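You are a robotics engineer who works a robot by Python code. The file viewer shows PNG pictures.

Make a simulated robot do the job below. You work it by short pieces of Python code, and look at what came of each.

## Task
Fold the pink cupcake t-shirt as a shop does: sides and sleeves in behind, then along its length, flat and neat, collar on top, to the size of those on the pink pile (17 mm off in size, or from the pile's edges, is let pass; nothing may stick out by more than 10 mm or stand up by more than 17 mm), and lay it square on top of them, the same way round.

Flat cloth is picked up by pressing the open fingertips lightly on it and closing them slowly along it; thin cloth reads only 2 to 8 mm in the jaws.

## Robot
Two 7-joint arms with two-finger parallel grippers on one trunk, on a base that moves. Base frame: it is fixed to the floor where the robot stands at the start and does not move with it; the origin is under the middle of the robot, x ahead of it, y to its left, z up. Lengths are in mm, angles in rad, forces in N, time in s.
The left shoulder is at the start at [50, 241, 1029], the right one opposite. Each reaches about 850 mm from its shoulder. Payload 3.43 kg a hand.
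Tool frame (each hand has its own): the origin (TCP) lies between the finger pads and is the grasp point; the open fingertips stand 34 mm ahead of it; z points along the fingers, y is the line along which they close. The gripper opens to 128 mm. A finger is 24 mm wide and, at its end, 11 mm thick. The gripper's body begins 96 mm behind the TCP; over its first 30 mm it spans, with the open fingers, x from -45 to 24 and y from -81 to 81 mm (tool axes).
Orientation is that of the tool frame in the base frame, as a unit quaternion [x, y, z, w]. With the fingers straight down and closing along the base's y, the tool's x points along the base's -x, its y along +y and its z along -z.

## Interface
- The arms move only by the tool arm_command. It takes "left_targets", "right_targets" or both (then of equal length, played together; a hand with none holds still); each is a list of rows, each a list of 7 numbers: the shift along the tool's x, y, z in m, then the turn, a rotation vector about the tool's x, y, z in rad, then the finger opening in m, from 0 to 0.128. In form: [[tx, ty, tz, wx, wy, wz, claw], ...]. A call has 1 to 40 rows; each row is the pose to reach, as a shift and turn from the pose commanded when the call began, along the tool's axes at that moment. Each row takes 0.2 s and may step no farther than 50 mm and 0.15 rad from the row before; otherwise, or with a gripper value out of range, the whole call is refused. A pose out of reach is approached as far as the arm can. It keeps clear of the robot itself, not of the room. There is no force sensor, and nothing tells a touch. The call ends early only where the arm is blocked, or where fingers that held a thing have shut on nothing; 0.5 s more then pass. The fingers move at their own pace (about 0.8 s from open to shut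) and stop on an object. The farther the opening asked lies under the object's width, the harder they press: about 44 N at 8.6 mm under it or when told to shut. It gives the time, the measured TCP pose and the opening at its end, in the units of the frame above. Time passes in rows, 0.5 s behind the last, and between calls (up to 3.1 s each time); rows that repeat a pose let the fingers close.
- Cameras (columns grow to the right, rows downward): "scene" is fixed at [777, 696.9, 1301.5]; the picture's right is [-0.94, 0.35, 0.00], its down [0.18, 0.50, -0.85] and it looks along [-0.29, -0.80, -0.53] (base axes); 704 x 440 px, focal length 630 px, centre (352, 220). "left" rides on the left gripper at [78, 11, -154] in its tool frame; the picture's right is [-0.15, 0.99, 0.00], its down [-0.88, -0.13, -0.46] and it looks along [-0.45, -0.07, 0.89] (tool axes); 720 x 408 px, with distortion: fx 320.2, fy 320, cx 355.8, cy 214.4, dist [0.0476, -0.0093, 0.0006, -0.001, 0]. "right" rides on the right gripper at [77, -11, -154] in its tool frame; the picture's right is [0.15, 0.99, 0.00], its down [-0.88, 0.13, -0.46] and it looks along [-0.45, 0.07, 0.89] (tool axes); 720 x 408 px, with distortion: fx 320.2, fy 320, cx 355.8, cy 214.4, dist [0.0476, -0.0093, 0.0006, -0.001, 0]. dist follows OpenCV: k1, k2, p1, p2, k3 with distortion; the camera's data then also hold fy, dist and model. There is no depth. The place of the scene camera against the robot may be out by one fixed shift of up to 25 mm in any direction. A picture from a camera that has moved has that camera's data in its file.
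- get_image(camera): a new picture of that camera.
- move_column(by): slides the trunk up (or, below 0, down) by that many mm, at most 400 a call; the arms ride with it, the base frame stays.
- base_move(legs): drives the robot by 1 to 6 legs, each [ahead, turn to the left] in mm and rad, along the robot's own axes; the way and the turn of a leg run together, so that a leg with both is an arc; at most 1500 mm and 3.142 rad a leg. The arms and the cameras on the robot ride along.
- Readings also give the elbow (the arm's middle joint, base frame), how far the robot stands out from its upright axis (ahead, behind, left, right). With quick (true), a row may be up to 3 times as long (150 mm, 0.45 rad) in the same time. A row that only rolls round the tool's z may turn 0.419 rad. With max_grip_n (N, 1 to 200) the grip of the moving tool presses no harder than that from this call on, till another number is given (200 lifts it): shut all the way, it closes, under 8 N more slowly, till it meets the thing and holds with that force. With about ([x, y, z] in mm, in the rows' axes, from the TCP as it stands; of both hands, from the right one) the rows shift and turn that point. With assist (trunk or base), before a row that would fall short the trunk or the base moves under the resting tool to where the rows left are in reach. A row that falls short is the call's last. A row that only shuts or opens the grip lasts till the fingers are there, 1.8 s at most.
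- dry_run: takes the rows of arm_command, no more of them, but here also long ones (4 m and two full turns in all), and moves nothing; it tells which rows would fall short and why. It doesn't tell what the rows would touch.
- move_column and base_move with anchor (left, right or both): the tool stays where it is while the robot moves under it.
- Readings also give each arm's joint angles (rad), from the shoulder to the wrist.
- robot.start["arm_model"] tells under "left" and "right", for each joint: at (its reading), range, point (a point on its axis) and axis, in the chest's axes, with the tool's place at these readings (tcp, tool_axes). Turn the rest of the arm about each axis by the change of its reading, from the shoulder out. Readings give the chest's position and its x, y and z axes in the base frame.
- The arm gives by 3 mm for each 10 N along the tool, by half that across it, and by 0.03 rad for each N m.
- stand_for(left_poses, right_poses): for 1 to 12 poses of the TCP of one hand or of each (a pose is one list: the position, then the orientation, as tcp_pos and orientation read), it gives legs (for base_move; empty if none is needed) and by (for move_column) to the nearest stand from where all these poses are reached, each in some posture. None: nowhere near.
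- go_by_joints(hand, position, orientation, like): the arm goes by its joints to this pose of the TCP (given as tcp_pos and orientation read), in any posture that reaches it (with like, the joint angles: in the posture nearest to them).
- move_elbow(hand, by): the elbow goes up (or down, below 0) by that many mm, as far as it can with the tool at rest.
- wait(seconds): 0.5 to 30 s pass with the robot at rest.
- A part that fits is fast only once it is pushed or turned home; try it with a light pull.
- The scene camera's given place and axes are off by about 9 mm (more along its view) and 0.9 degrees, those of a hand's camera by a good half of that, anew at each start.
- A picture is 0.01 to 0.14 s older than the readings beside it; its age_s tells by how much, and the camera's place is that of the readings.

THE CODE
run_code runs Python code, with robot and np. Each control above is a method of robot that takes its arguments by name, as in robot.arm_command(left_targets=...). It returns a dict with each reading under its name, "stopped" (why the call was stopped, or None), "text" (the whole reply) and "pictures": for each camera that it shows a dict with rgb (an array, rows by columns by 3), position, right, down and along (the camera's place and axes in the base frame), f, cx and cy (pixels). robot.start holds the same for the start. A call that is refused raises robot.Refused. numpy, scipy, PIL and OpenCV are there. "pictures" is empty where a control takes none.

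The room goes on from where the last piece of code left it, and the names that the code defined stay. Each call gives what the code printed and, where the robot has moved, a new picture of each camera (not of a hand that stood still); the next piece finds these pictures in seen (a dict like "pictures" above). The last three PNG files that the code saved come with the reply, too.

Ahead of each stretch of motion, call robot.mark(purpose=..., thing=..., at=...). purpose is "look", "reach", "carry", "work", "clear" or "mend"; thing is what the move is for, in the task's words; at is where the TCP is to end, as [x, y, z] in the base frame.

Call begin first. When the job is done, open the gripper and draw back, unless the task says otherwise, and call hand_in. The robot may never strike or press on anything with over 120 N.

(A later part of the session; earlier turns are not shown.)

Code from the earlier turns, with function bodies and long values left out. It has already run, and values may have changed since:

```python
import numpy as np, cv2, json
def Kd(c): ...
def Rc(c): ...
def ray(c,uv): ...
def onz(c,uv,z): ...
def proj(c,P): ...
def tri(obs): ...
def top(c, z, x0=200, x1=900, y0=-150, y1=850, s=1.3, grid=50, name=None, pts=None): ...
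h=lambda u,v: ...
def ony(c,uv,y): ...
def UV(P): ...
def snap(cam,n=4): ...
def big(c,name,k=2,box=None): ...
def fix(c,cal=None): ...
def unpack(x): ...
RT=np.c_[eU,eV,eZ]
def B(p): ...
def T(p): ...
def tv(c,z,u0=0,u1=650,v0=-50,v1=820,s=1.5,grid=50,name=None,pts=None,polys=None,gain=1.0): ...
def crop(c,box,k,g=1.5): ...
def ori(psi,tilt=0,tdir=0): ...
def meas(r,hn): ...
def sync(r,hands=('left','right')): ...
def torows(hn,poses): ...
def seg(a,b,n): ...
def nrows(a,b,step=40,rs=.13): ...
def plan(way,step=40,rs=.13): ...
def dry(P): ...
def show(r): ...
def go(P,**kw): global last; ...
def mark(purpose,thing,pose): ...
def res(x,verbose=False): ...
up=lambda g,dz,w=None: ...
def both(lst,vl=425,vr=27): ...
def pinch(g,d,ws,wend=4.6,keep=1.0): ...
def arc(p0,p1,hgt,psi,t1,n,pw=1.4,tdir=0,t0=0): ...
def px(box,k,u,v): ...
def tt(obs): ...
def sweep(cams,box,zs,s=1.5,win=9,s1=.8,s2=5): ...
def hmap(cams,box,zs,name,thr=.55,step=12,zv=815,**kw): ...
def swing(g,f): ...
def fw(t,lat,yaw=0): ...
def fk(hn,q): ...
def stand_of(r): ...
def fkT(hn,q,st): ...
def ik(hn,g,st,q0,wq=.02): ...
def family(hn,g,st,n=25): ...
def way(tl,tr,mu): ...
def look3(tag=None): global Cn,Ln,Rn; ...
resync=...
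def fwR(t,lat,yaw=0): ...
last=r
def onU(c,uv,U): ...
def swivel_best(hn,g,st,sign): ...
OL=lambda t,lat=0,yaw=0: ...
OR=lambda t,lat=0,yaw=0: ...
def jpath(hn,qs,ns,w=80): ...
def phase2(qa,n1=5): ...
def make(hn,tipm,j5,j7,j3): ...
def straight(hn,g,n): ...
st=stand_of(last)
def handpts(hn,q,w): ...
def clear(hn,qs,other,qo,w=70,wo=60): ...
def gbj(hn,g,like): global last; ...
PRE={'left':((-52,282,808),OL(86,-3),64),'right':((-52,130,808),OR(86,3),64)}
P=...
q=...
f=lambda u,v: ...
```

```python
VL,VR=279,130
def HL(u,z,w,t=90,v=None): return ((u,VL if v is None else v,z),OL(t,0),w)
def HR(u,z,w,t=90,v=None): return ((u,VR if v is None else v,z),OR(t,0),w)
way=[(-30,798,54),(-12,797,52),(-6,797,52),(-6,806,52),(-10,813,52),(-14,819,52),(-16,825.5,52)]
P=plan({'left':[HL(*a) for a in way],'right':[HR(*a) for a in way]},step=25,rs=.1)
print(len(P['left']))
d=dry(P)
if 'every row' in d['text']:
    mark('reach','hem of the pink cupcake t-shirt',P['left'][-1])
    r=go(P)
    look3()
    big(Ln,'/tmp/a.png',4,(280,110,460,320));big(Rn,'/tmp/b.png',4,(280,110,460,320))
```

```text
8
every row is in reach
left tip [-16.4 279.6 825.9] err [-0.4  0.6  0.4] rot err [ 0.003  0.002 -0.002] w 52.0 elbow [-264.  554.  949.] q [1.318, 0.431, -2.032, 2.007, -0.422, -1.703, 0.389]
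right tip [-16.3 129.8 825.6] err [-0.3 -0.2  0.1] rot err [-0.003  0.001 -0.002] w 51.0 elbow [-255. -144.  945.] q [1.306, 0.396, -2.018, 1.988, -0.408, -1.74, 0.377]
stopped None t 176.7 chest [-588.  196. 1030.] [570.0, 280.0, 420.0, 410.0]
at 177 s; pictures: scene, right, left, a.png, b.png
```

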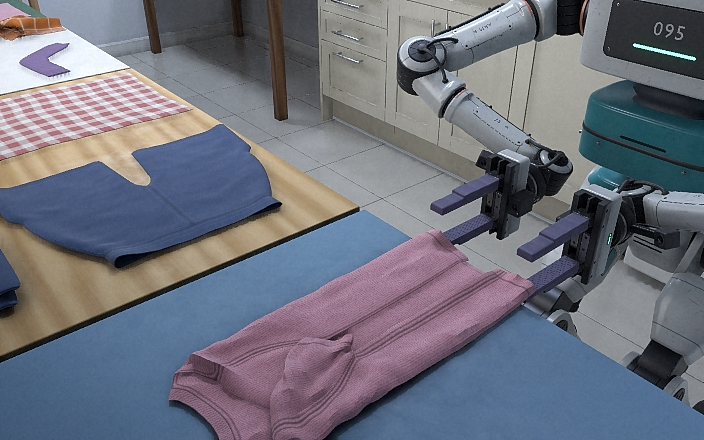

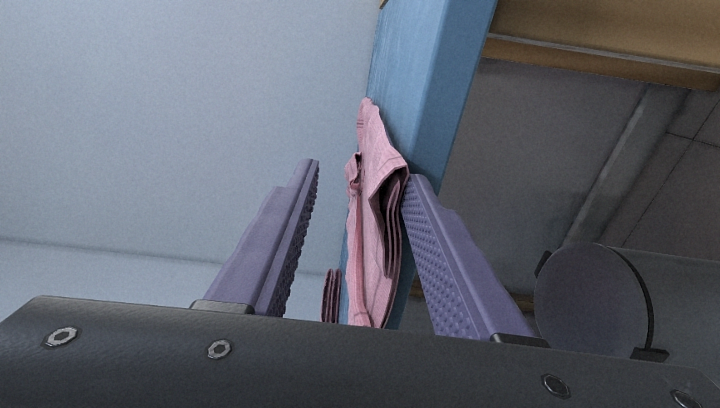

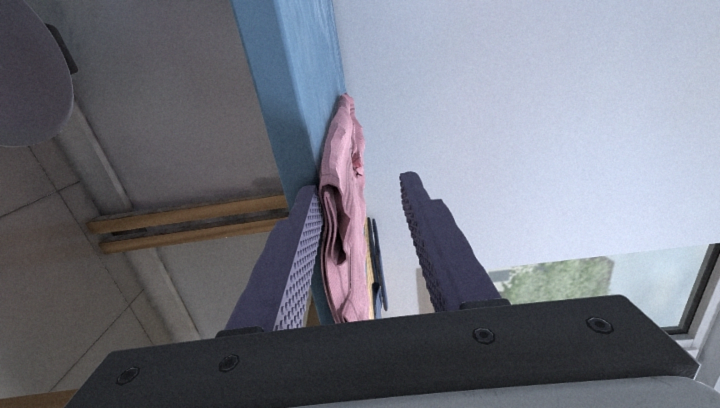

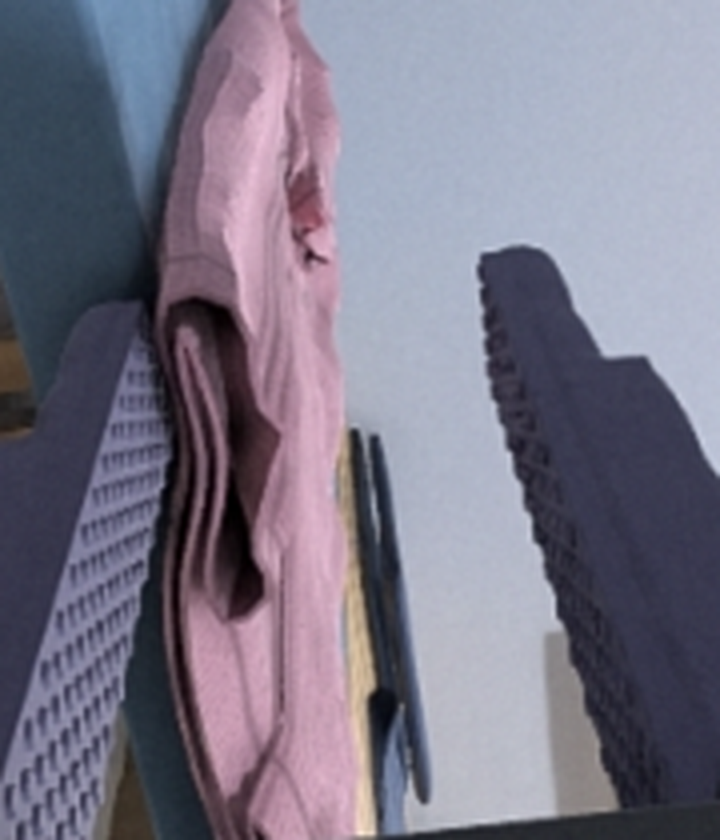

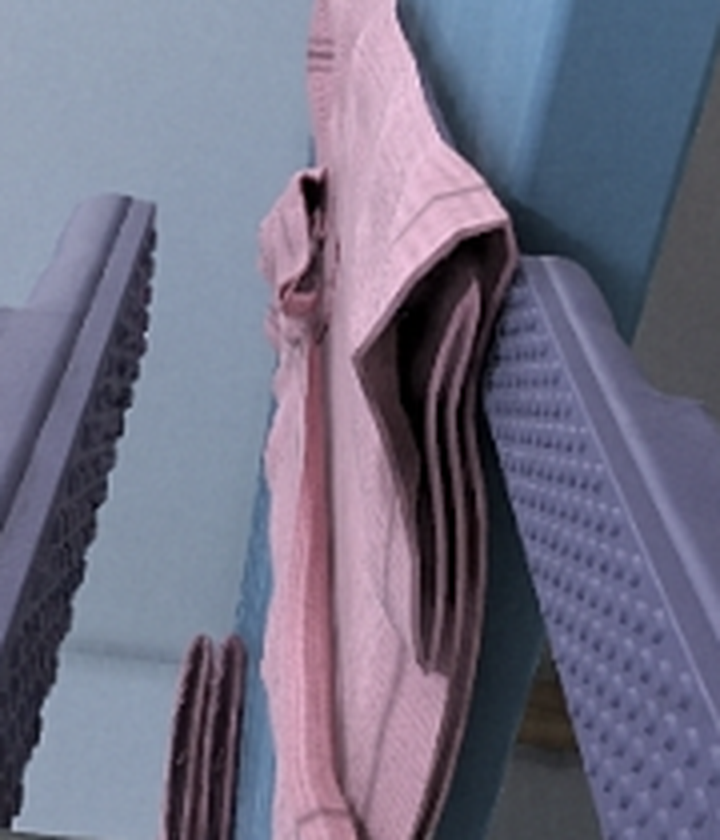

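```python
way=[(-10,826,52),(-6,827,52),(-6,834,52),(-5,840,52),(2,840,52),(8,840,52)]
P=plan({'left':[HL(*a) for a in way],'right':[HR(*a) for a in way]},step=25,rs=.1)
d=dry(P)
if 'every row' in d['text']:
    mark('reach','hem of the pink cupcake t-shirt',P['left'][-1])
    r=go(P)
    look3()
    big(Ln,'/tmp/a.png',4,(280,110,460,320));big(Rn,'/tmp/b.png',4,(280,110,460,320));big(Cn,'/tmp/c.png',4,(380,160,620,340))
```

```text
every row is in reach
left tip [  7.9 279.4 840.4] err [-0.1  0.4  0.4] rot err [ 0.003  0.002 -0.002] w 52.0 elbow [-261.  555.  963.] q [1.367, 0.435, -2.007, 1.965, -0.37, -1.634, 0.389]
right tip [  7.8 130.1 840. ] err [-0.2  0.1 -0. ] rot err [-0.004  0.001 -0.003] w 51.0 elbow [-251. -146.  958.] q [1.353, 0.401, -1.991, 1.948, -0.358, -1.672, 0.375]
stopped None t 178.4 chest [-588.  196. 1029.] [600.0, 280.0, 420.0, 410.0]
at 178 s; pictures: scene, right, left, a.png, b.png, c.png
```

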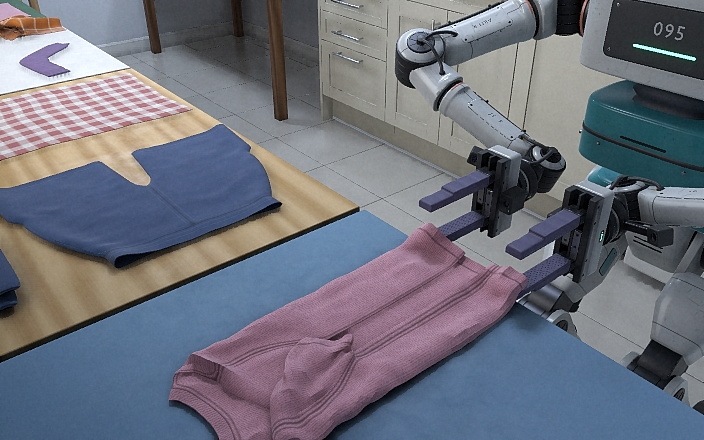

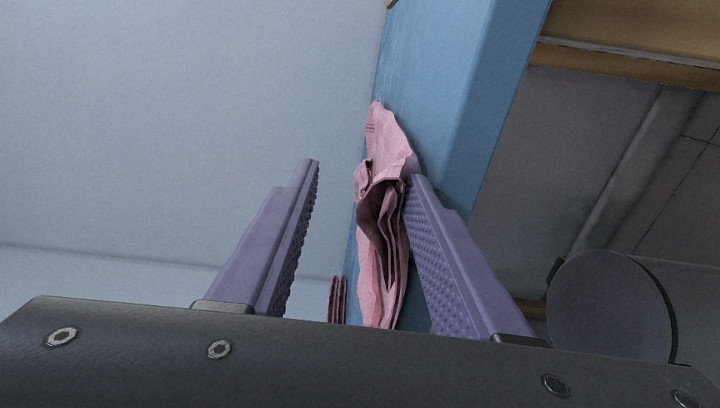

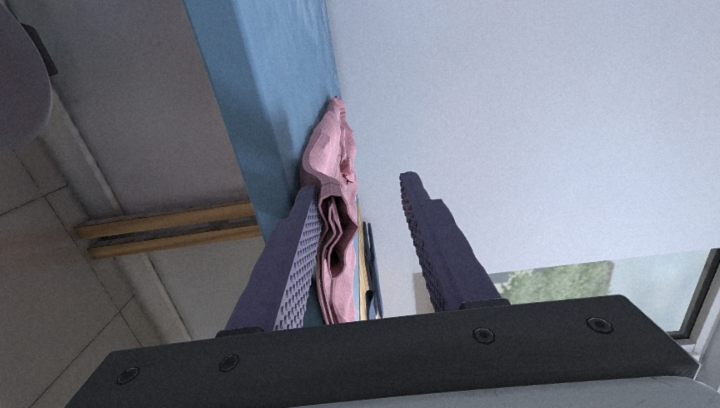

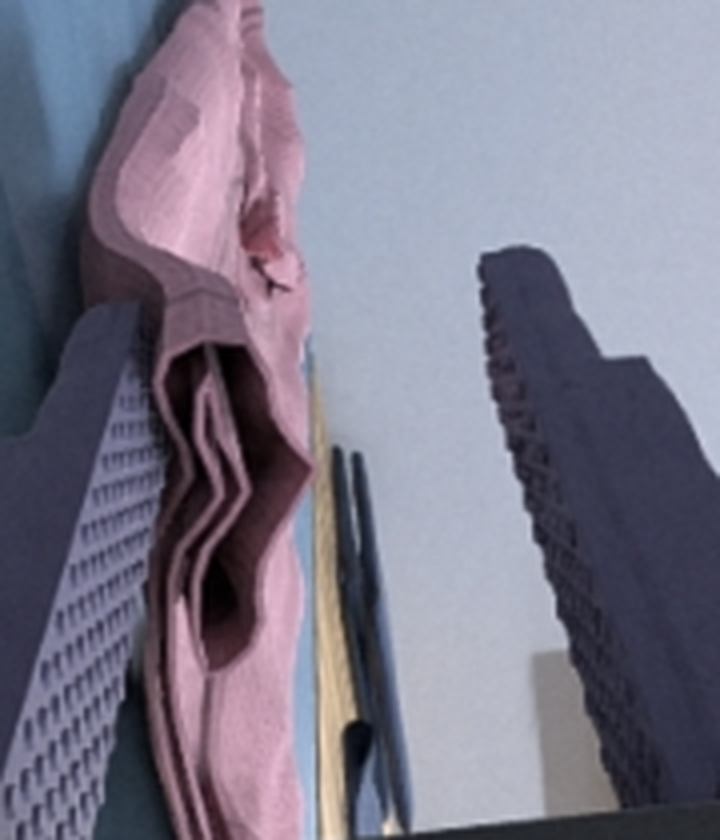

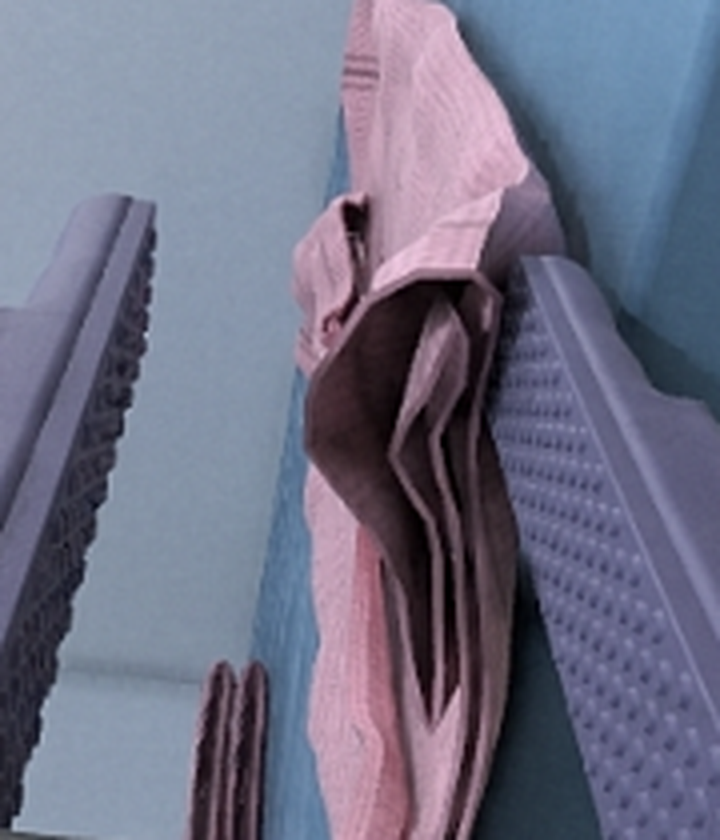

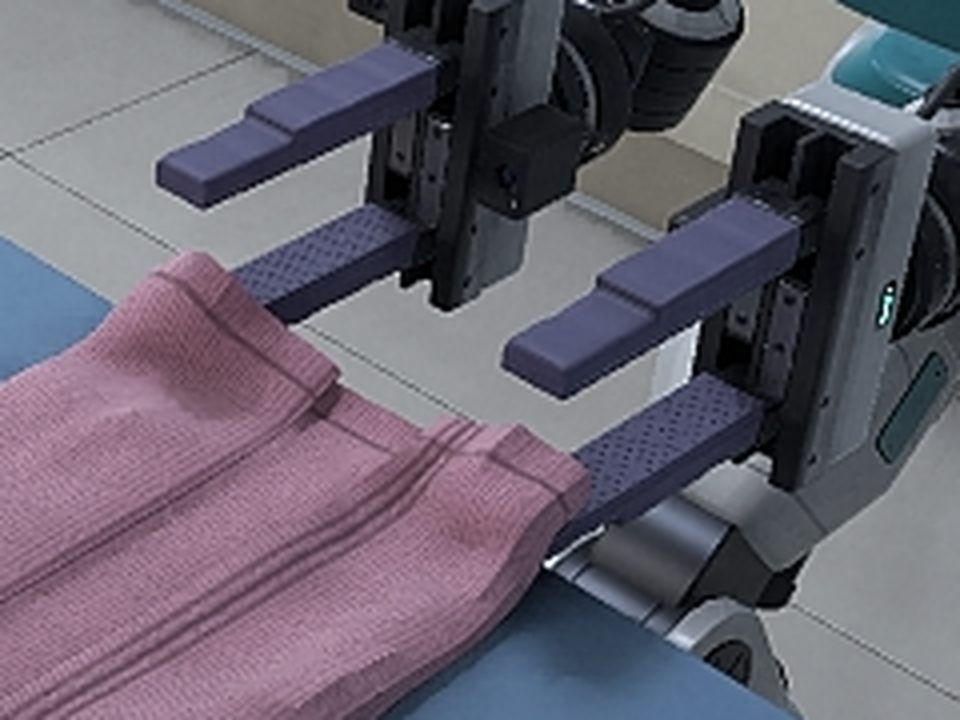

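```python
fa=lambda u,v:(280+u/4,110+v/4);fc=lambda u,v:(380+u/4,160+v/4)
print('L top corner',tt([(Ln,fa(245,345)),(Cn,fc(578,457))]))
print('L low corner',tt([(Ln,fa(165,352)),(Cn,fc(590,490))]))
print('L peak',tt([(Ln,fa(312,465)),(Cn,fc(522,425))]))
print('R peak',tt([(Rn,fa(308,440)),(Cn,fc(207,254))]))
print('R flap inner',tt([(Rn,fa(432,725)),(Cn,fc(340,375))]))
print('upper finger L tip corner',tt([(Ln,fa(482,255)),(Cn,fc(566,398))]))
for V in (108,112,116): 
    c=fix(Rn);v=ray(c,fa(500,295))@RT;p=T(c['position']);print('R corner',p+v*((V-p[1])/v[:,1])[:,None])
for V in (288,292,296): 
    c=fix(Ln);v=ray(c,fa(160,355))@RT;p=T(c['position']);print('L corner',p+v*((V-p[1])/v[:,1])[:,None])
```

```text
L top corner (array([ -9.2, 289.1, 832.1]), [[0.6, 0.5], [0.1, 0.3]])
L low corner (array([-13.1, 292.2, 820.4]), [[-0.7, -0.5], [-0.2, -0.4]])
L peak (array([ -7. , 268.1, 836.7]), [[-2.7, -1.6], [-0.3, -1.6]])
R peak (array([  1.4, 145.3, 841.5]), [[-1.1, -5.4], [2.2, 1.1]])
R flap inner (array([ -8.5, 193.2, 813.9]), [[-0.3, 2.5], [-1.2, -0.1]])
upper finger L tip corner (array([  9.1, 292.2, 867.2]), [[-2.9, -1.6], [-0.3, -1.8]])
R corner [[-35.58004912 108.         825.11460318]]
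R corner [[-24.82634971 112.         822.76409478]]
R corner [[-14.07265031 116.         820.41358637]]
L corner [[ -5.13714166 288.         818.40519934]]
L corner [[-14.34360365 292.         820.13922644]]
L corner [[-23.55006564 296.         821.87325354]]
at 178 s; pictures: none, as the robot has not moved
```

```python
way=[(10,840,0),(13,840,0),(15,839,0),(16,836,0),(16,832,0),(16,828,0)]
P={'left':[HL(*a) for a in way],'right':[HR(*a) for a in way]}
mark('reach','hem of the pink cupcake t-shirt',P['left'][-1])
r=go(P)
look3()
big(Ln,'/tmp/a.png',4,(280,110,460,320));big(Rn,'/tmp/b.png',4,(280,110,460,320));big(Cn,'/tmp/c.png',4,(380,160,620,340))
```

```text
left tip [ 15.7 279.6 828.3] err [-0.3  0.6  0.3] rot err [ 0.003  0.002 -0.002] w 3.9 elbow [-262.  552.  956.] q [1.344, 0.426, -2.011, 1.915, -0.389, -1.606, 0.408]
right tip [ 15.9 130.  827.8] err [-0.1  0.  -0.2] rot err [-0.004  0.001 -0.003] w 3.7 elbow [-253. -144.  951.] q [1.33, 0.394, -1.995, 1.899, -0.377, -1.641, 0.394]
stopped None t 180.0 chest [-588.  196. 1029.] [600.0, 280.0, 420.0, 410.0]
at 180 s; pictures: scene, right, left, a.png, b.png, c.png
```

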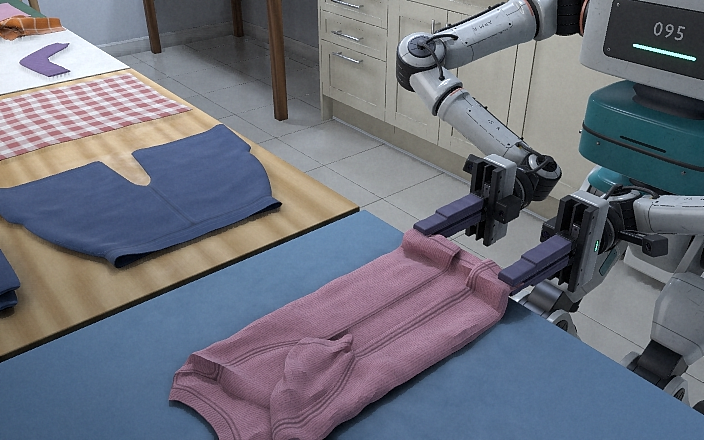

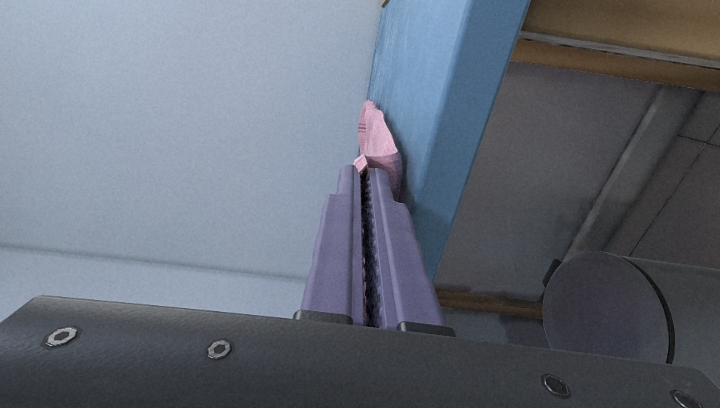

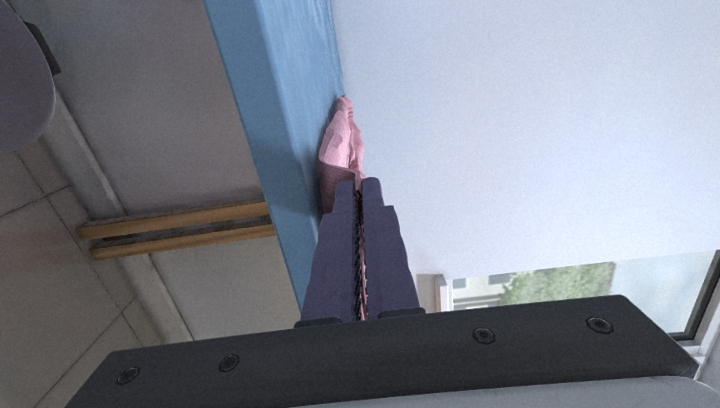

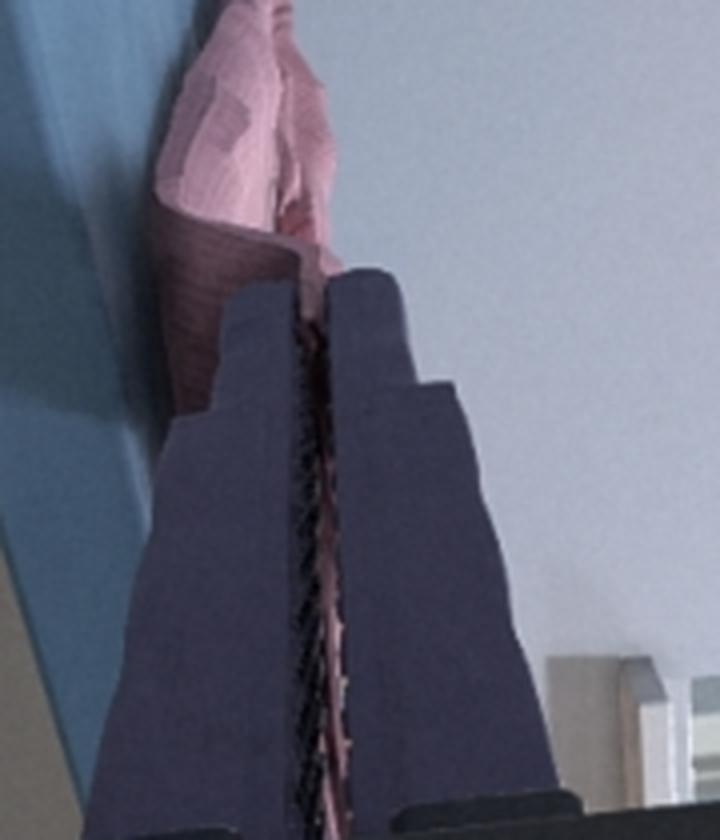

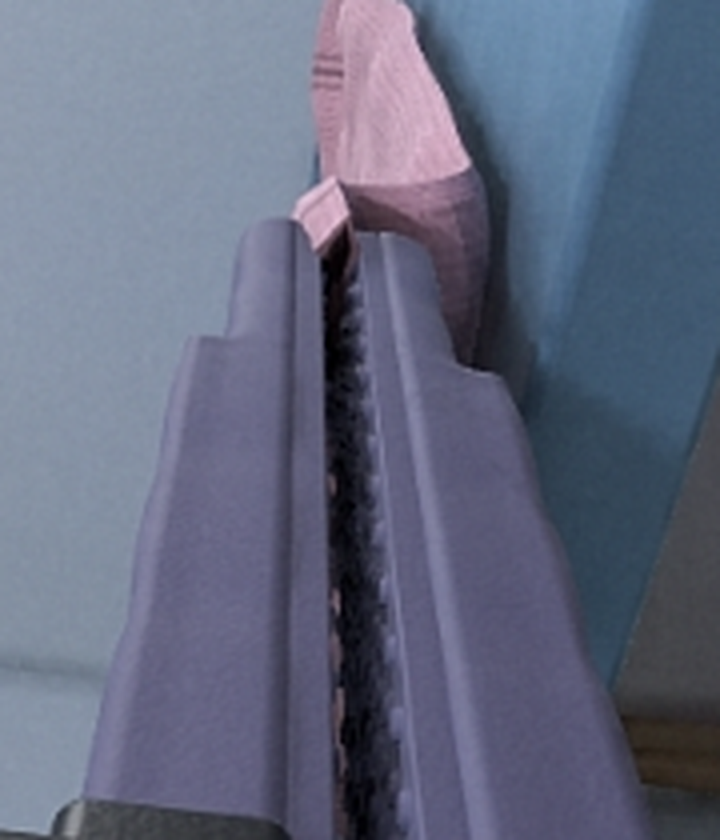

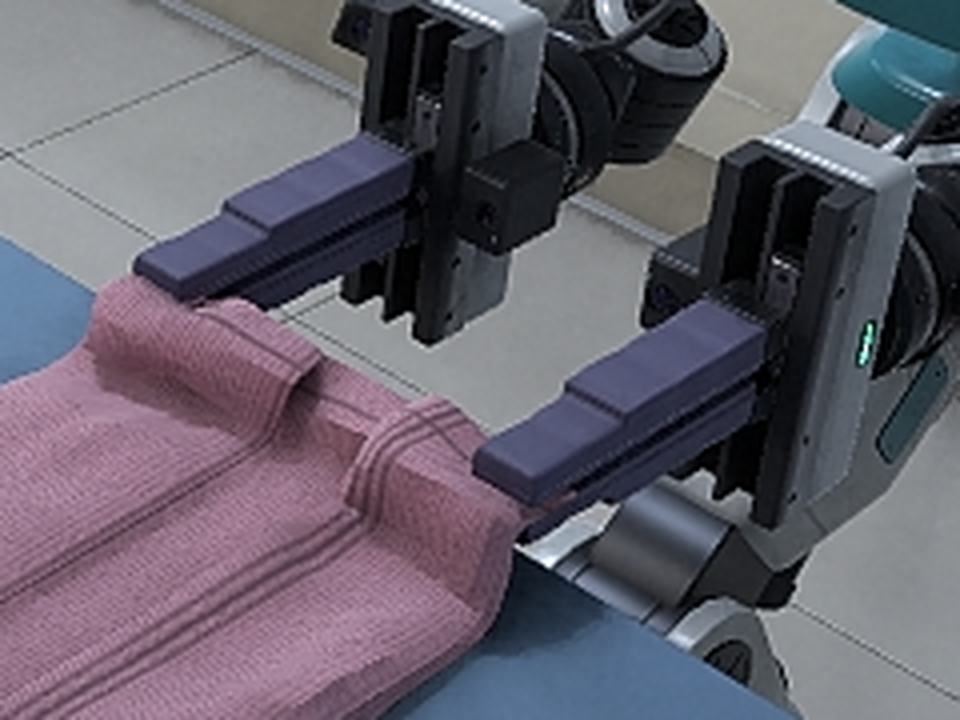

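```python
way=[(22,845,0,86),(42,875,0,76),(75,913,0,60),(108,943,0,45),(140,966,0,33)]
P=plan({'left':[HL(*a) for a in way],'right':[HR(*a) for a in way]},step=20,rs=.09)
print(len(P['left']))
st=stand_of(last)
for hn in P:
    q=np.array(last[hn+'_joint angles'])
    for g in P[hn]: q,e1,e2=ik(hn,g,st,q)
    print(hn,np.round(q,2),e1,e2)
    for du in (90,180,270,360):
        s2=(st[0]+[du,0,0],st[1]);q,e1,e2=ik(hn,P[hn][-1],s2,q);print(du,np.round(q,2),round(e1,1),round(e2,3),np.round(fkT(hn,q,s2)[2][3]))
    for a in [(180,983,0,18),(230,977,0,5),(275,948,0,-3),(315,908,0,-5),(345,867,0,-4),(358,830,0,-3)]:
        g=(HL if hn=='left' else HR)(*a);q,e1,e2=ik(hn,g,s2,q);print(a,np.round(q,2),round(e1,1),round(e2,3),np.round(fkT(hn,q,s2)[2][3]))
d=dry(P)
```

```text
15
left [ 1.81  0.09 -1.43  0.77  1.26 -1.41 -0.89] 0.015984322932414377 0.000112860978134256
90 [ 1.83  0.33 -1.42  1.36  1.27 -1.55 -0.56] 0.0 0.0 [-162.  522. 1108.]
180 [ 1.85  0.45 -1.39  1.75  1.32 -1.66 -0.31] 0.0 0.0 [ -87.  558. 1113.]
270 [ 1.9   0.5  -1.33  2.06  1.43 -1.77 -0.06] 0.0 0.0 [  -7.  572. 1125.]
360 [ 1.99  0.47 -1.26  2.3   1.62 -1.84  0.23] 0.0 0.0 [  76.  565. 1150.]
(180, 983, 0, 18) [ 1.93  0.46 -1.24  1.92  1.73 -1.88 -0.09] 0.0 0.0 [  84.  561. 1136.]
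(230, 977, 0, 5) [ 1.87  0.36 -1.28  1.51  1.77 -1.94 -0.36] 0.0 0.0 [ 100.  532. 1124.]
(275, 948, 0, -3) [ 1.82  0.25 -1.34  1.17  1.74 -1.96 -0.59] 0.0 0.0 [ 113.  498. 1109.]
(315, 908, 0, -5) [ 1.77  0.16 -1.39  0.93  1.67 -1.91 -0.76] 0.0 0.0 [ 122.  470. 1093.]
(345, 867, 0, -4) [ 1.71  0.1  -1.44  0.8   1.62 -1.83 -0.86] 0.0 0.0 [ 126.  453. 1076.]
(358, 830, 0, -3) [ 1.66  0.09 -1.46  0.78  1.58 -1.75 -0.89] 0.0 0.0 [ 128.  450. 1058.]
right [ 1.8   0.08 -1.39  0.77  1.22 -1.43 -0.87] 0.01569451088137755 0.00011010555671944129
90 [ 1.8   0.31 -1.38  1.36  1.23 -1.58 -0.54] 0.0 0.0 [-153. -117. 1102.]
180 [ 1.82  0.42 -1.35  1.75  1.29 -1.71 -0.29] 0.0 0.0 [ -74. -150. 1106.]
270 [ 1.86  0.46 -1.29  2.05  1.41 -1.82 -0.03] 0.0 0.0 [   9. -161. 1117.]
360 [ 1.95  0.41 -1.22  2.28  1.6  -1.9   0.27] 0.0 0.0 [  94. -149. 1142.]
(180, 983, 0, 18) [ 1.89  0.41 -1.2   1.91  1.71 -1.93 -0.04] 0.0 0.0 [  99. -149. 1128.]
(230, 977, 0, 5) [ 1.84  0.33 -1.23  1.51  1.73 -1.98 -0.32] 0.0 0.0 [ 112. -124. 1116.]
(275, 948, 0, -3) [ 1.79  0.23 -1.29  1.17  1.7  -1.99 -0.55] 0.0 0.0 [ 122.  -92. 1103.]
(315, 908, 0, -5) [ 1.75  0.14 -1.35  0.94  1.63 -1.93 -0.73] 0.0 0.0 [ 129.  -66. 1088.]
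(345, 867, 0, -4) [ 1.69  0.09 -1.39  0.81  1.58 -1.84 -0.83] 0.0 0.0 [ 132.  -50. 1071.]
(358, 830, 0, -3) [ 1.64  0.08 -1.42  0.78  1.54 -1.77 -0.86] 0.0 0.0 [ 134.  -48. 1053.]
every row is in reach
at 180 s; pictures: scene
```

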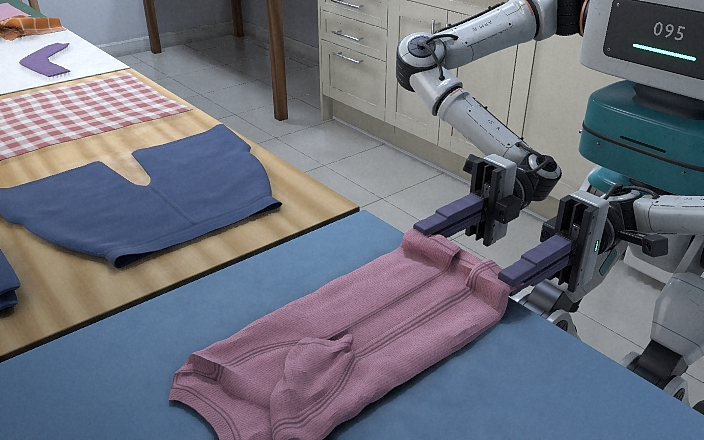

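```python
way=[(22,845,0,86),(42,875,0,76),(75,913,0,60),(108,943,0,46),(134,961,0,36)]
P=plan({'left':[HL(*a) for a in way],'right':[HR(*a) for a in way]},step=20,rs=.09)
d=dry(P)
if 'every row' in d['text']:
    mark('work','fold the pink cupcake t-shirt along its length',HL(358,830,0,0))
    r=go(P)
    look3()
    big(Cn,'/tmp/c.png',2.5,(120,60,560,440))
```

```text
every row is in reach
left tip [134.6 279.3 960.4] err [ 0.6  0.3 -0.6] rot err [ 0.002 -0.002  0.003] w 3.9 elbow [-242.  473. 1105.] q [1.813, 0.166, -1.484, 0.949, 1.248, -1.365, -0.78]
right tip [134.  130.4 960.8] err [-0.   0.4 -0.2] rot err [-0.002 -0.     0.001] w 3.7 elbow [-235.  -70. 1101.] q [1.799, 0.157, -1.447, 0.951, 1.21, -1.393, -0.763]
stopped None t 184.0 chest [-588.  196. 1028.] [740.0, 280.0, 340.0, 340.0]
Traceback (most recent call last):
  File "code81", line 8, in <module>
    big(Cn,'/tmp/c.png',2.5,(120,60,560,440))
    ~~~^^^^^^^^^^^^^^^^^^^^^^^^^^^^^^^^^^^^^^
  File "code6", line 18, in big
    Image.fromarray(im).resize((im.shape[1]*k,im.shape[0]*k),Image.LANCZOS).save(name)
    ~~~~~~~~~~~~~~~~~~~~~~~~~~^^^^^^^^^^^^^^^^^^^^^^^^^^^^^^^^^^^^^^^^^^^^^
TypeError: 'float' object cannot be interpreted as an integer
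at 184 s; pictures: scene, right, left
```

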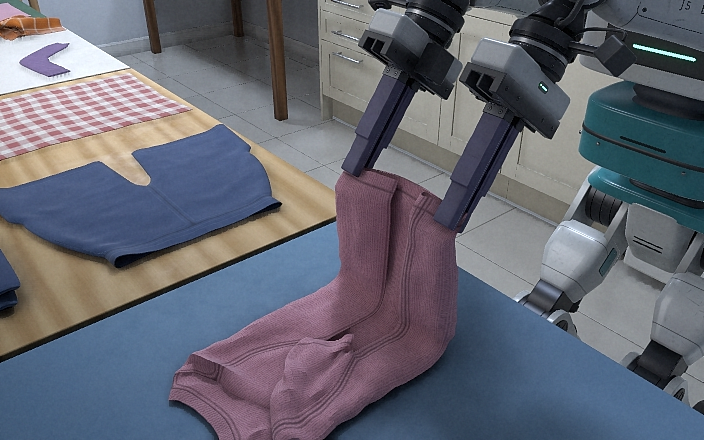

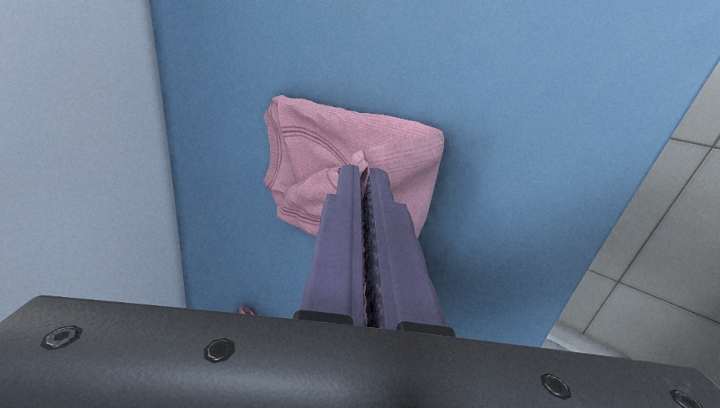

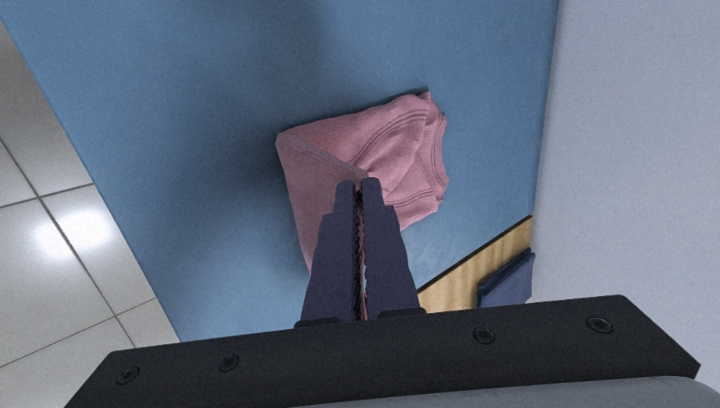

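```python
mark('work','fold the pink cupcake t-shirt along its length',HL(358,830,0,0))
r=robot.base_move(legs=[[355,0]],anchor='both');last=r
show(r);print(r['stopped']);st=stand_of(r);print(st)
look3()
tv(Ln,810,100,480,40,380,s=2.5,grid=50,name='/tmp/a.png');tv(Rn,810,100,480,40,380,s=2.5,grid=50,name='/tmp/b.png');tv(Cn,810,100,480,40,380,s=2.5,grid=50,name='/tmp/c.png')
```

```text
left tip [139.5 279.8 961.3] err [5.5 0.8 0.3] rot err [ 0.003  0.001 -0.   ] w 3.9 elbow [  75.  563. 1156.] q [2.007, 0.456, -1.292, 2.342, 1.581, -1.826, 0.284]
right tip [139.2 129.9 960.3] err [ 5.2 -0.1 -0.7] rot err [-0.001 -0.002  0.002] w 3.7 elbow [  91. -148. 1147.] q [1.967, 0.422, -1.257, 2.34, 1.567, -1.88, 0.318]
stopped None t 191.8 chest [-228.  200. 1029.] [390.0, 280.0, 420.0, 420.0]
None
(array([-227.95545569,  200.17482414, 1029.4       ]), np.float64(0.596674836980901))
at 192 s; pictures: scene, right, left, a.png, b.png, c.png
```

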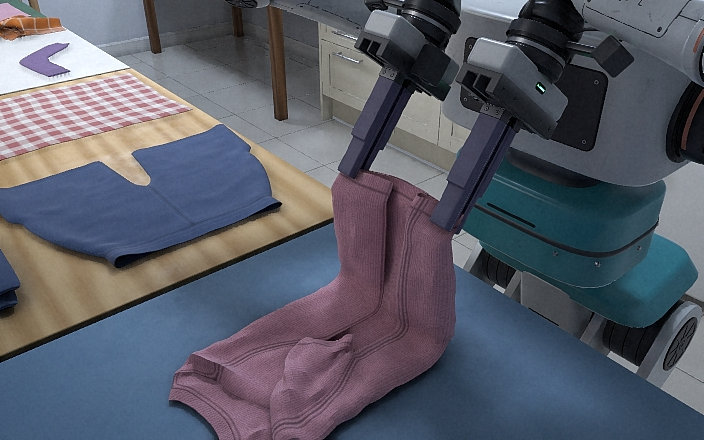

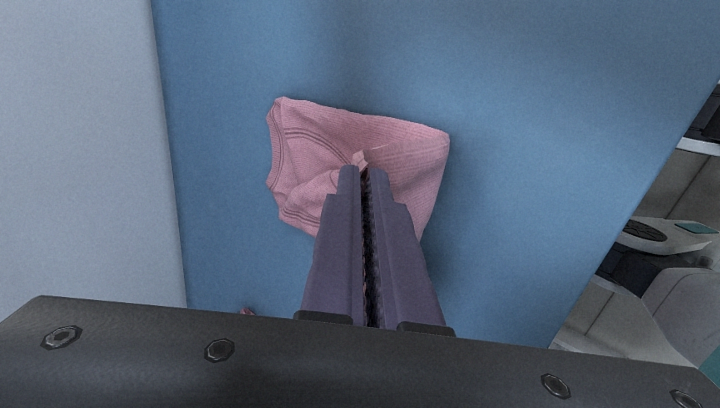

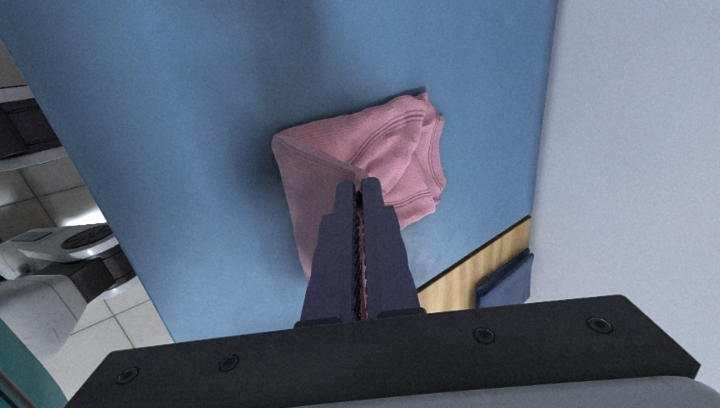

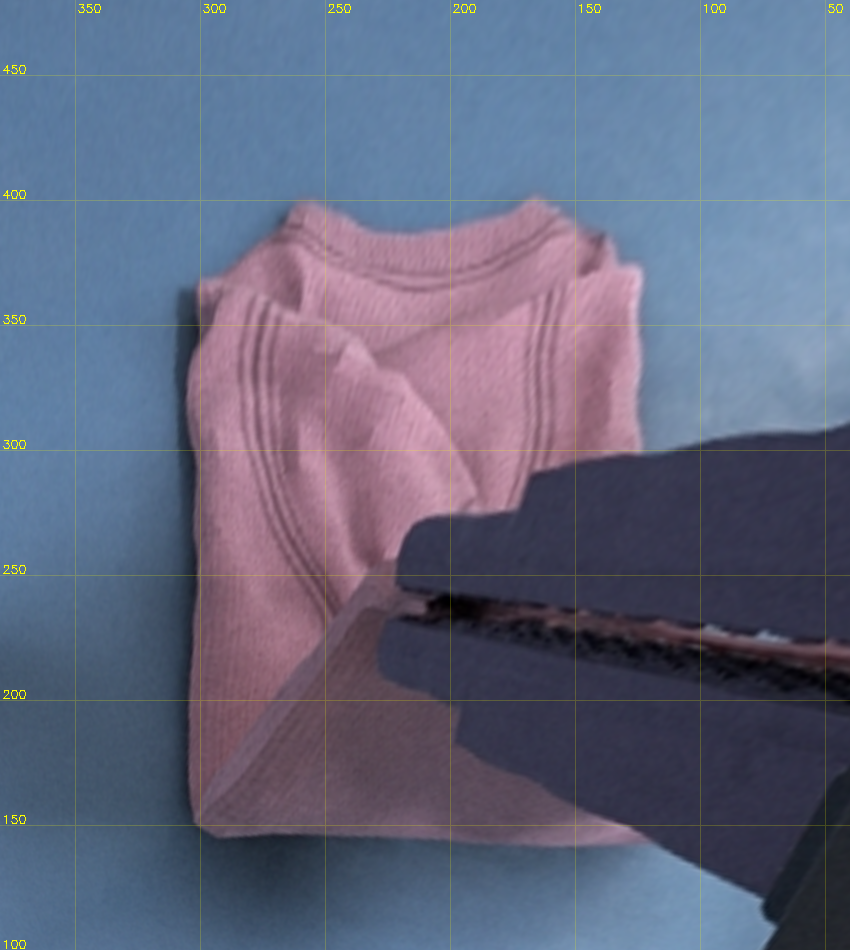

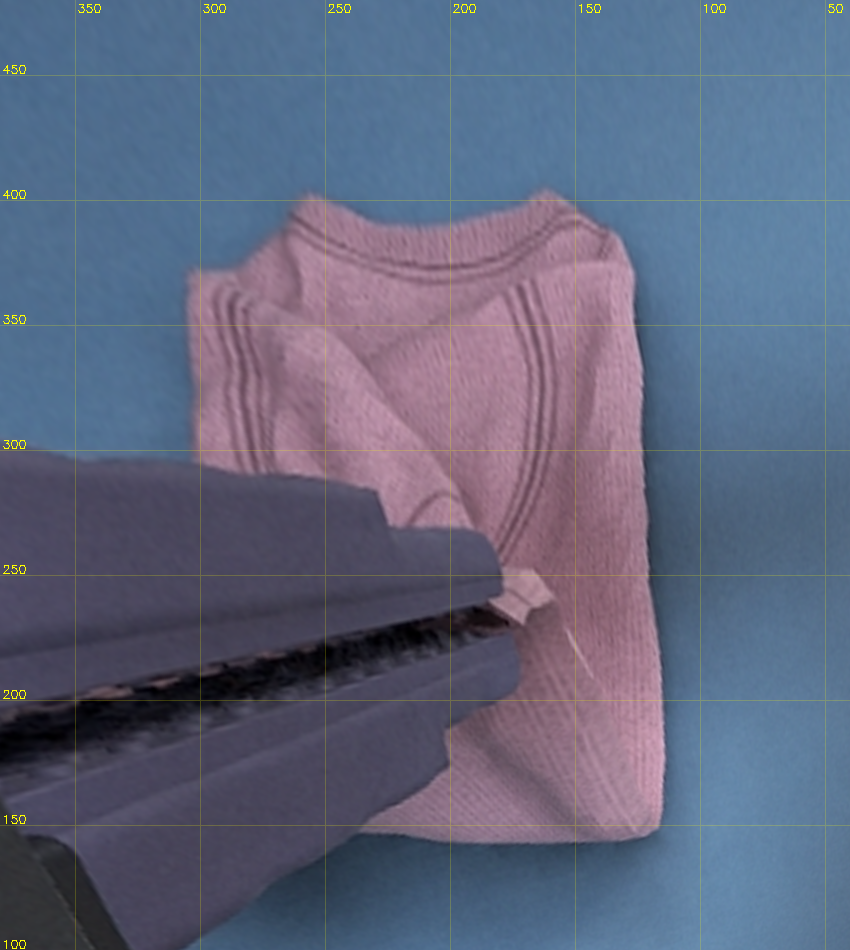

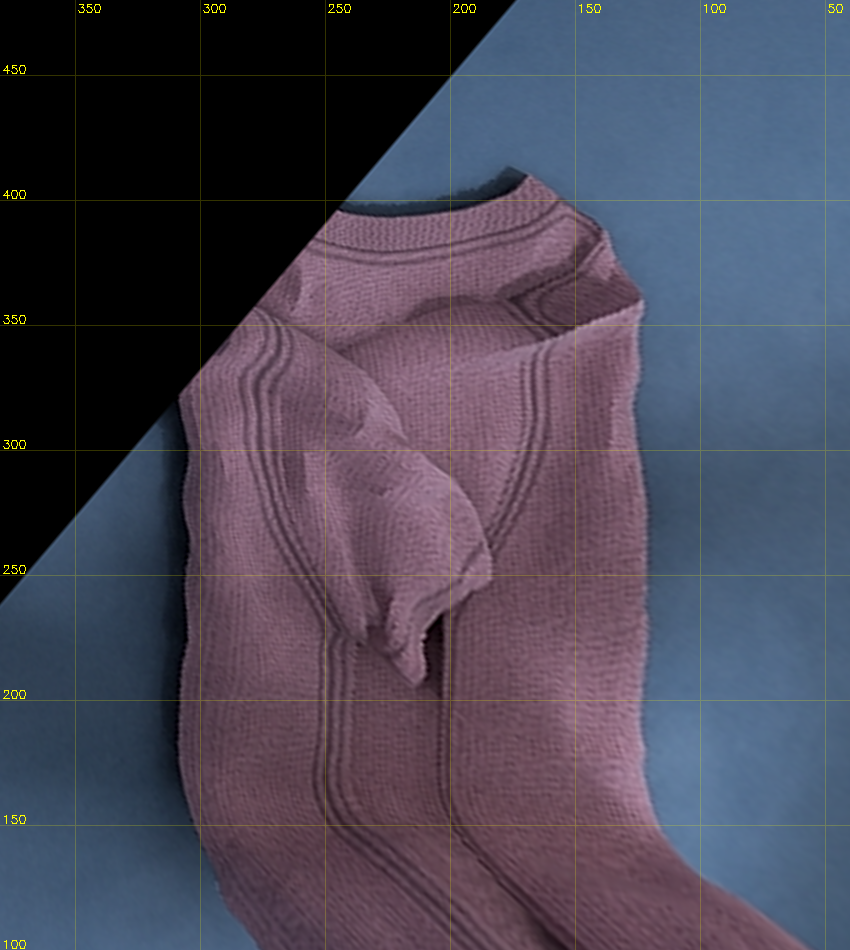

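```python
resync()
way=[(178,980,0,22,2),(226,976,0,9,5),(272,949,0,2,7.5),(313,908,0,-2,9),(338,875,0,-3,9.5)]
P=plan({'left':[HL(*a[:4],v=VL+a[4]) for a in way],'right':[HR(*a[:4],v=VR+a[4]) for a in way]},step=20,rs=.09)
print(len(P['left']))
P2={'left':P['left']+[HL(356,830,0,-3,v=VL+9.5)],'right':P['right']+[HR(356,830,0,-3,v=VR+9.5)]}
d=dry(P2)
if 'every row' in d['text']:
    mark('work','fold the pink cupcake t-shirt along its length',HL(356,826,0,-3,v=VL+9.5))
    r=go(P)
    look3()
    big(Cn,'/tmp/c.png',3,(120,160,480,440))
    tv(Ln,810,100,480,40,380,s=2.5,grid=50,name='/tmp/a.png');tv(Rn,810,100,480,40,380,s=2.5,grid=50,name='/tmp/b.png')
```

```text
15
every row is in reach
left tip [337.2 288.6 875.6] err [-0.8  0.1  0.6] rot err [-0.001  0.004 -0.003] w 3.9 elbow [ 121.  474. 1097.] q [1.792, 0.159, -1.587, 0.902, 1.768, -1.763, -0.824]
right tip [337.2 140.  875.8] err [-0.8  0.5  0.8] rot err [ 0.003 -0.004  0.005] w 3.7 elbow [ 128.  -56. 1095.] q [1.785, 0.124, -1.566, 0.888, 1.752, -1.763, -0.782]
stopped None t 196.0 chest [-228.  200. 1029.] [640.0, 280.0, 330.0, 320.0]
at 197 s; pictures: scene, right, left, c.png, a.png, b.png
```

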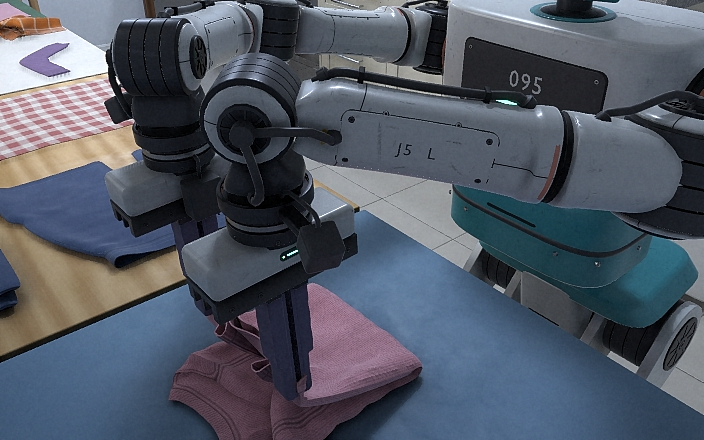

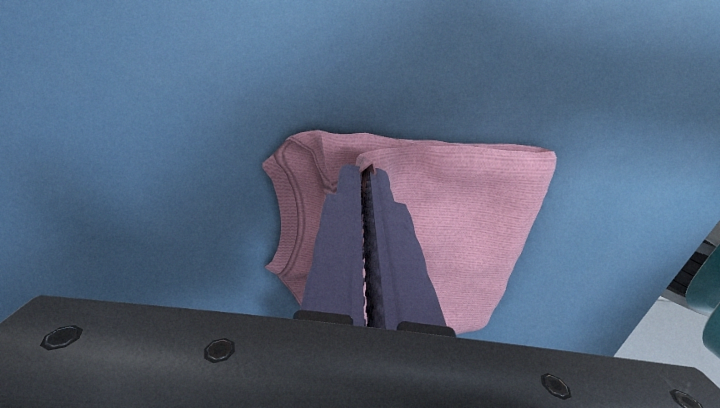

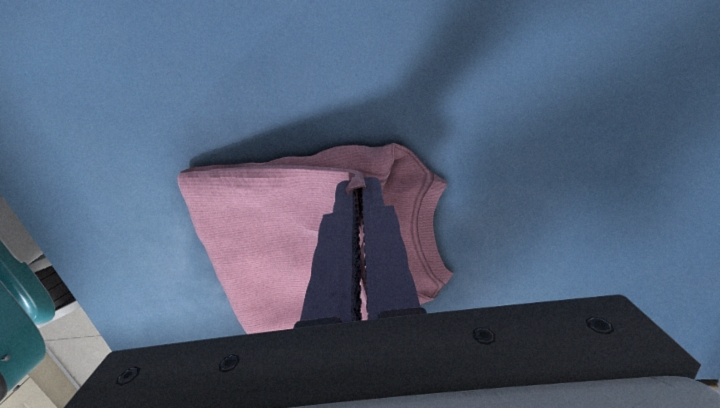

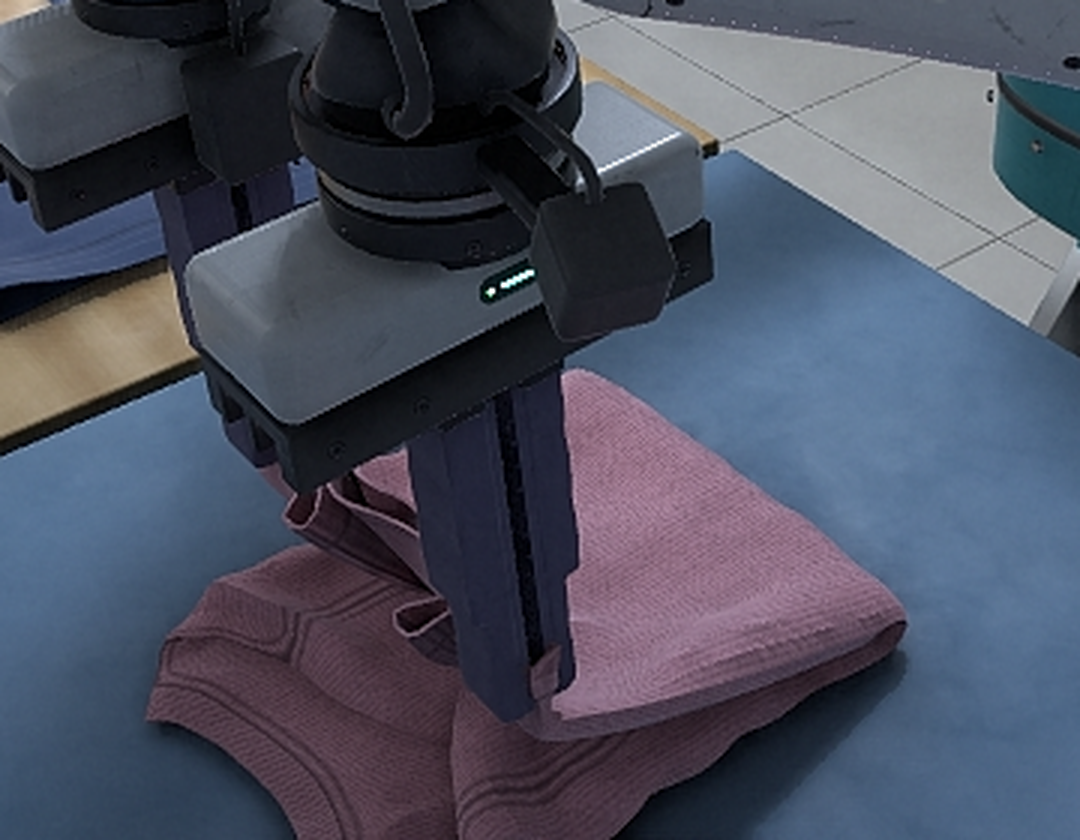

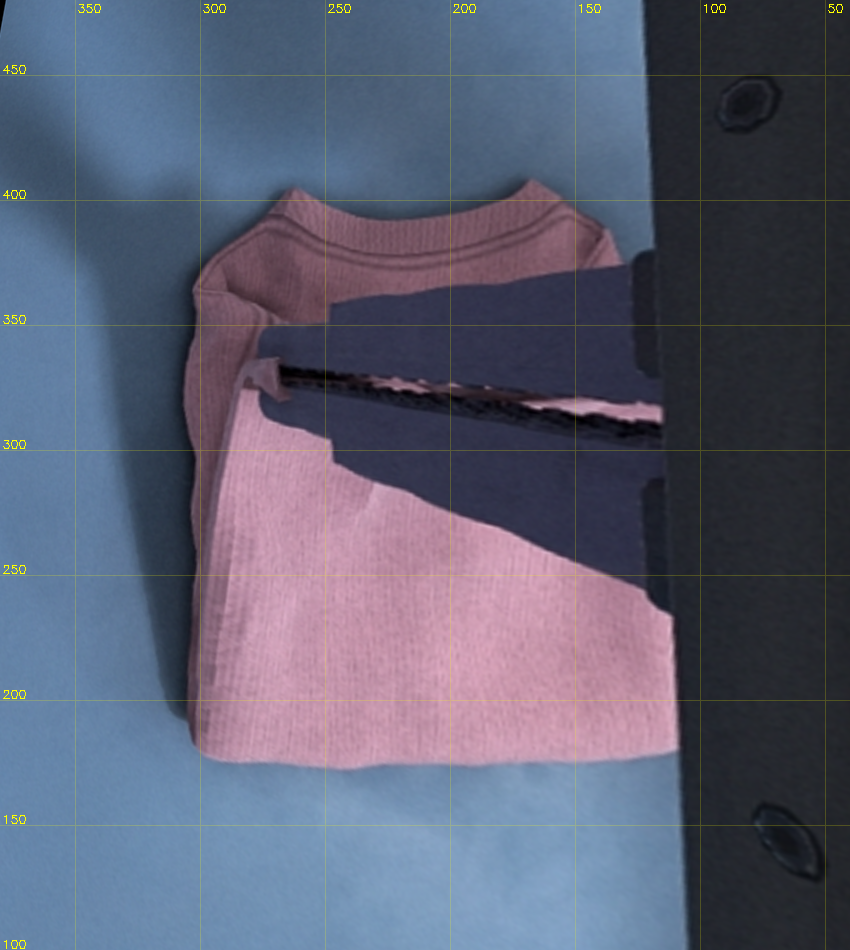

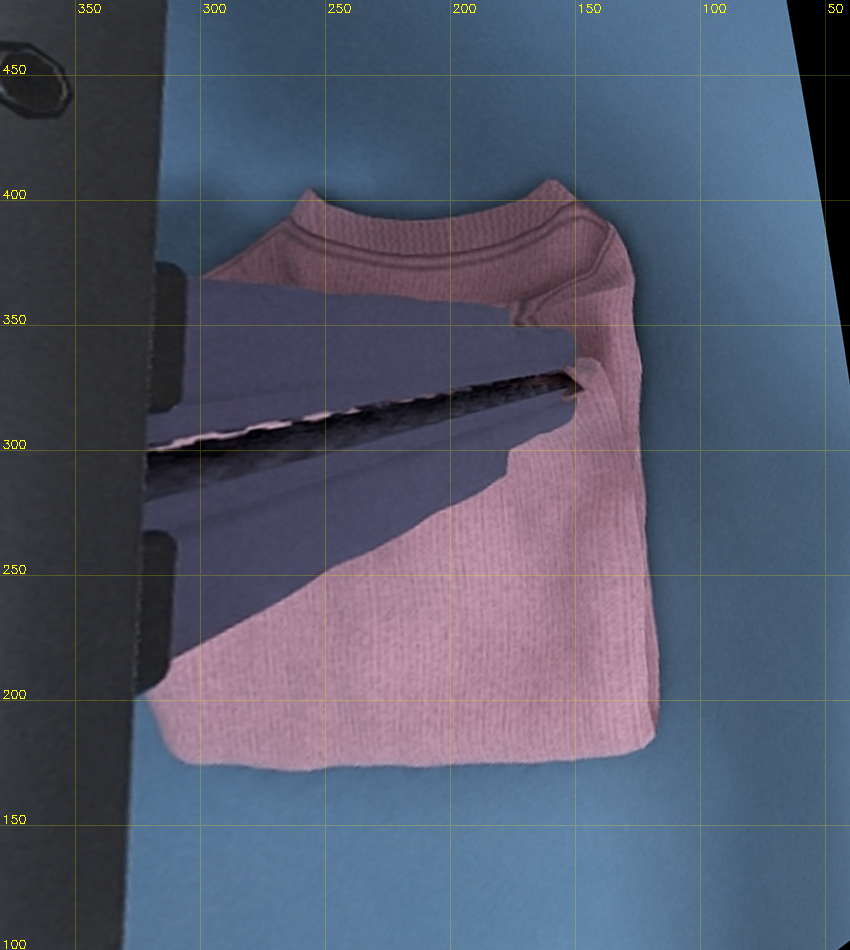

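```python
VL2,VR2=289,139.5
way=[(347,853,0,-4),(353,835,0,-6),(355,825,0,-7)]
P=plan({'left':[HL(*a,v=VL2) for a in way],'right':[HR(*a,v=VR2) for a in way]},step=14,rs=.09)
d=dry(P)
if 'every row' in d['text']:
    r=go(P)
    look3()
    big(Cn,'/tmp/c.png',3,(120,160,480,440))
    tv(Ln,812,100,480,40,380,s=2.5,grid=50,name='/tmp/a.png');tv(Rn,812,100,480,40,380,s=2.5,grid=50,name='/tmp/b.png')
```

```text
every row is in reach
left tip [353.8 288.5 825.3] err [-1.2 -0.5  0.3] rot err [ 0.002 -0.    -0.003] w 3.9 elbow [ 128.  439. 1067.] q [1.693, 0.045, -1.602, 0.649, 1.731, -1.754, -0.969]
right tip [353.7 139.9 825.5] err [-1.3  0.4  0.5] rot err [ 0.002 -0.    -0.003] w 3.7 elbow [ 132.  -18. 1065.] q [1.686, 0.003, -1.581, 0.613, 1.719, -1.758, -0.935]
stopped None t 197.9 chest [-228.  200. 1029.] [670.0, 280.0, 300.0, 290.0]
at 198 s; pictures: scene, right, left, c.png, a.png, b.png
```

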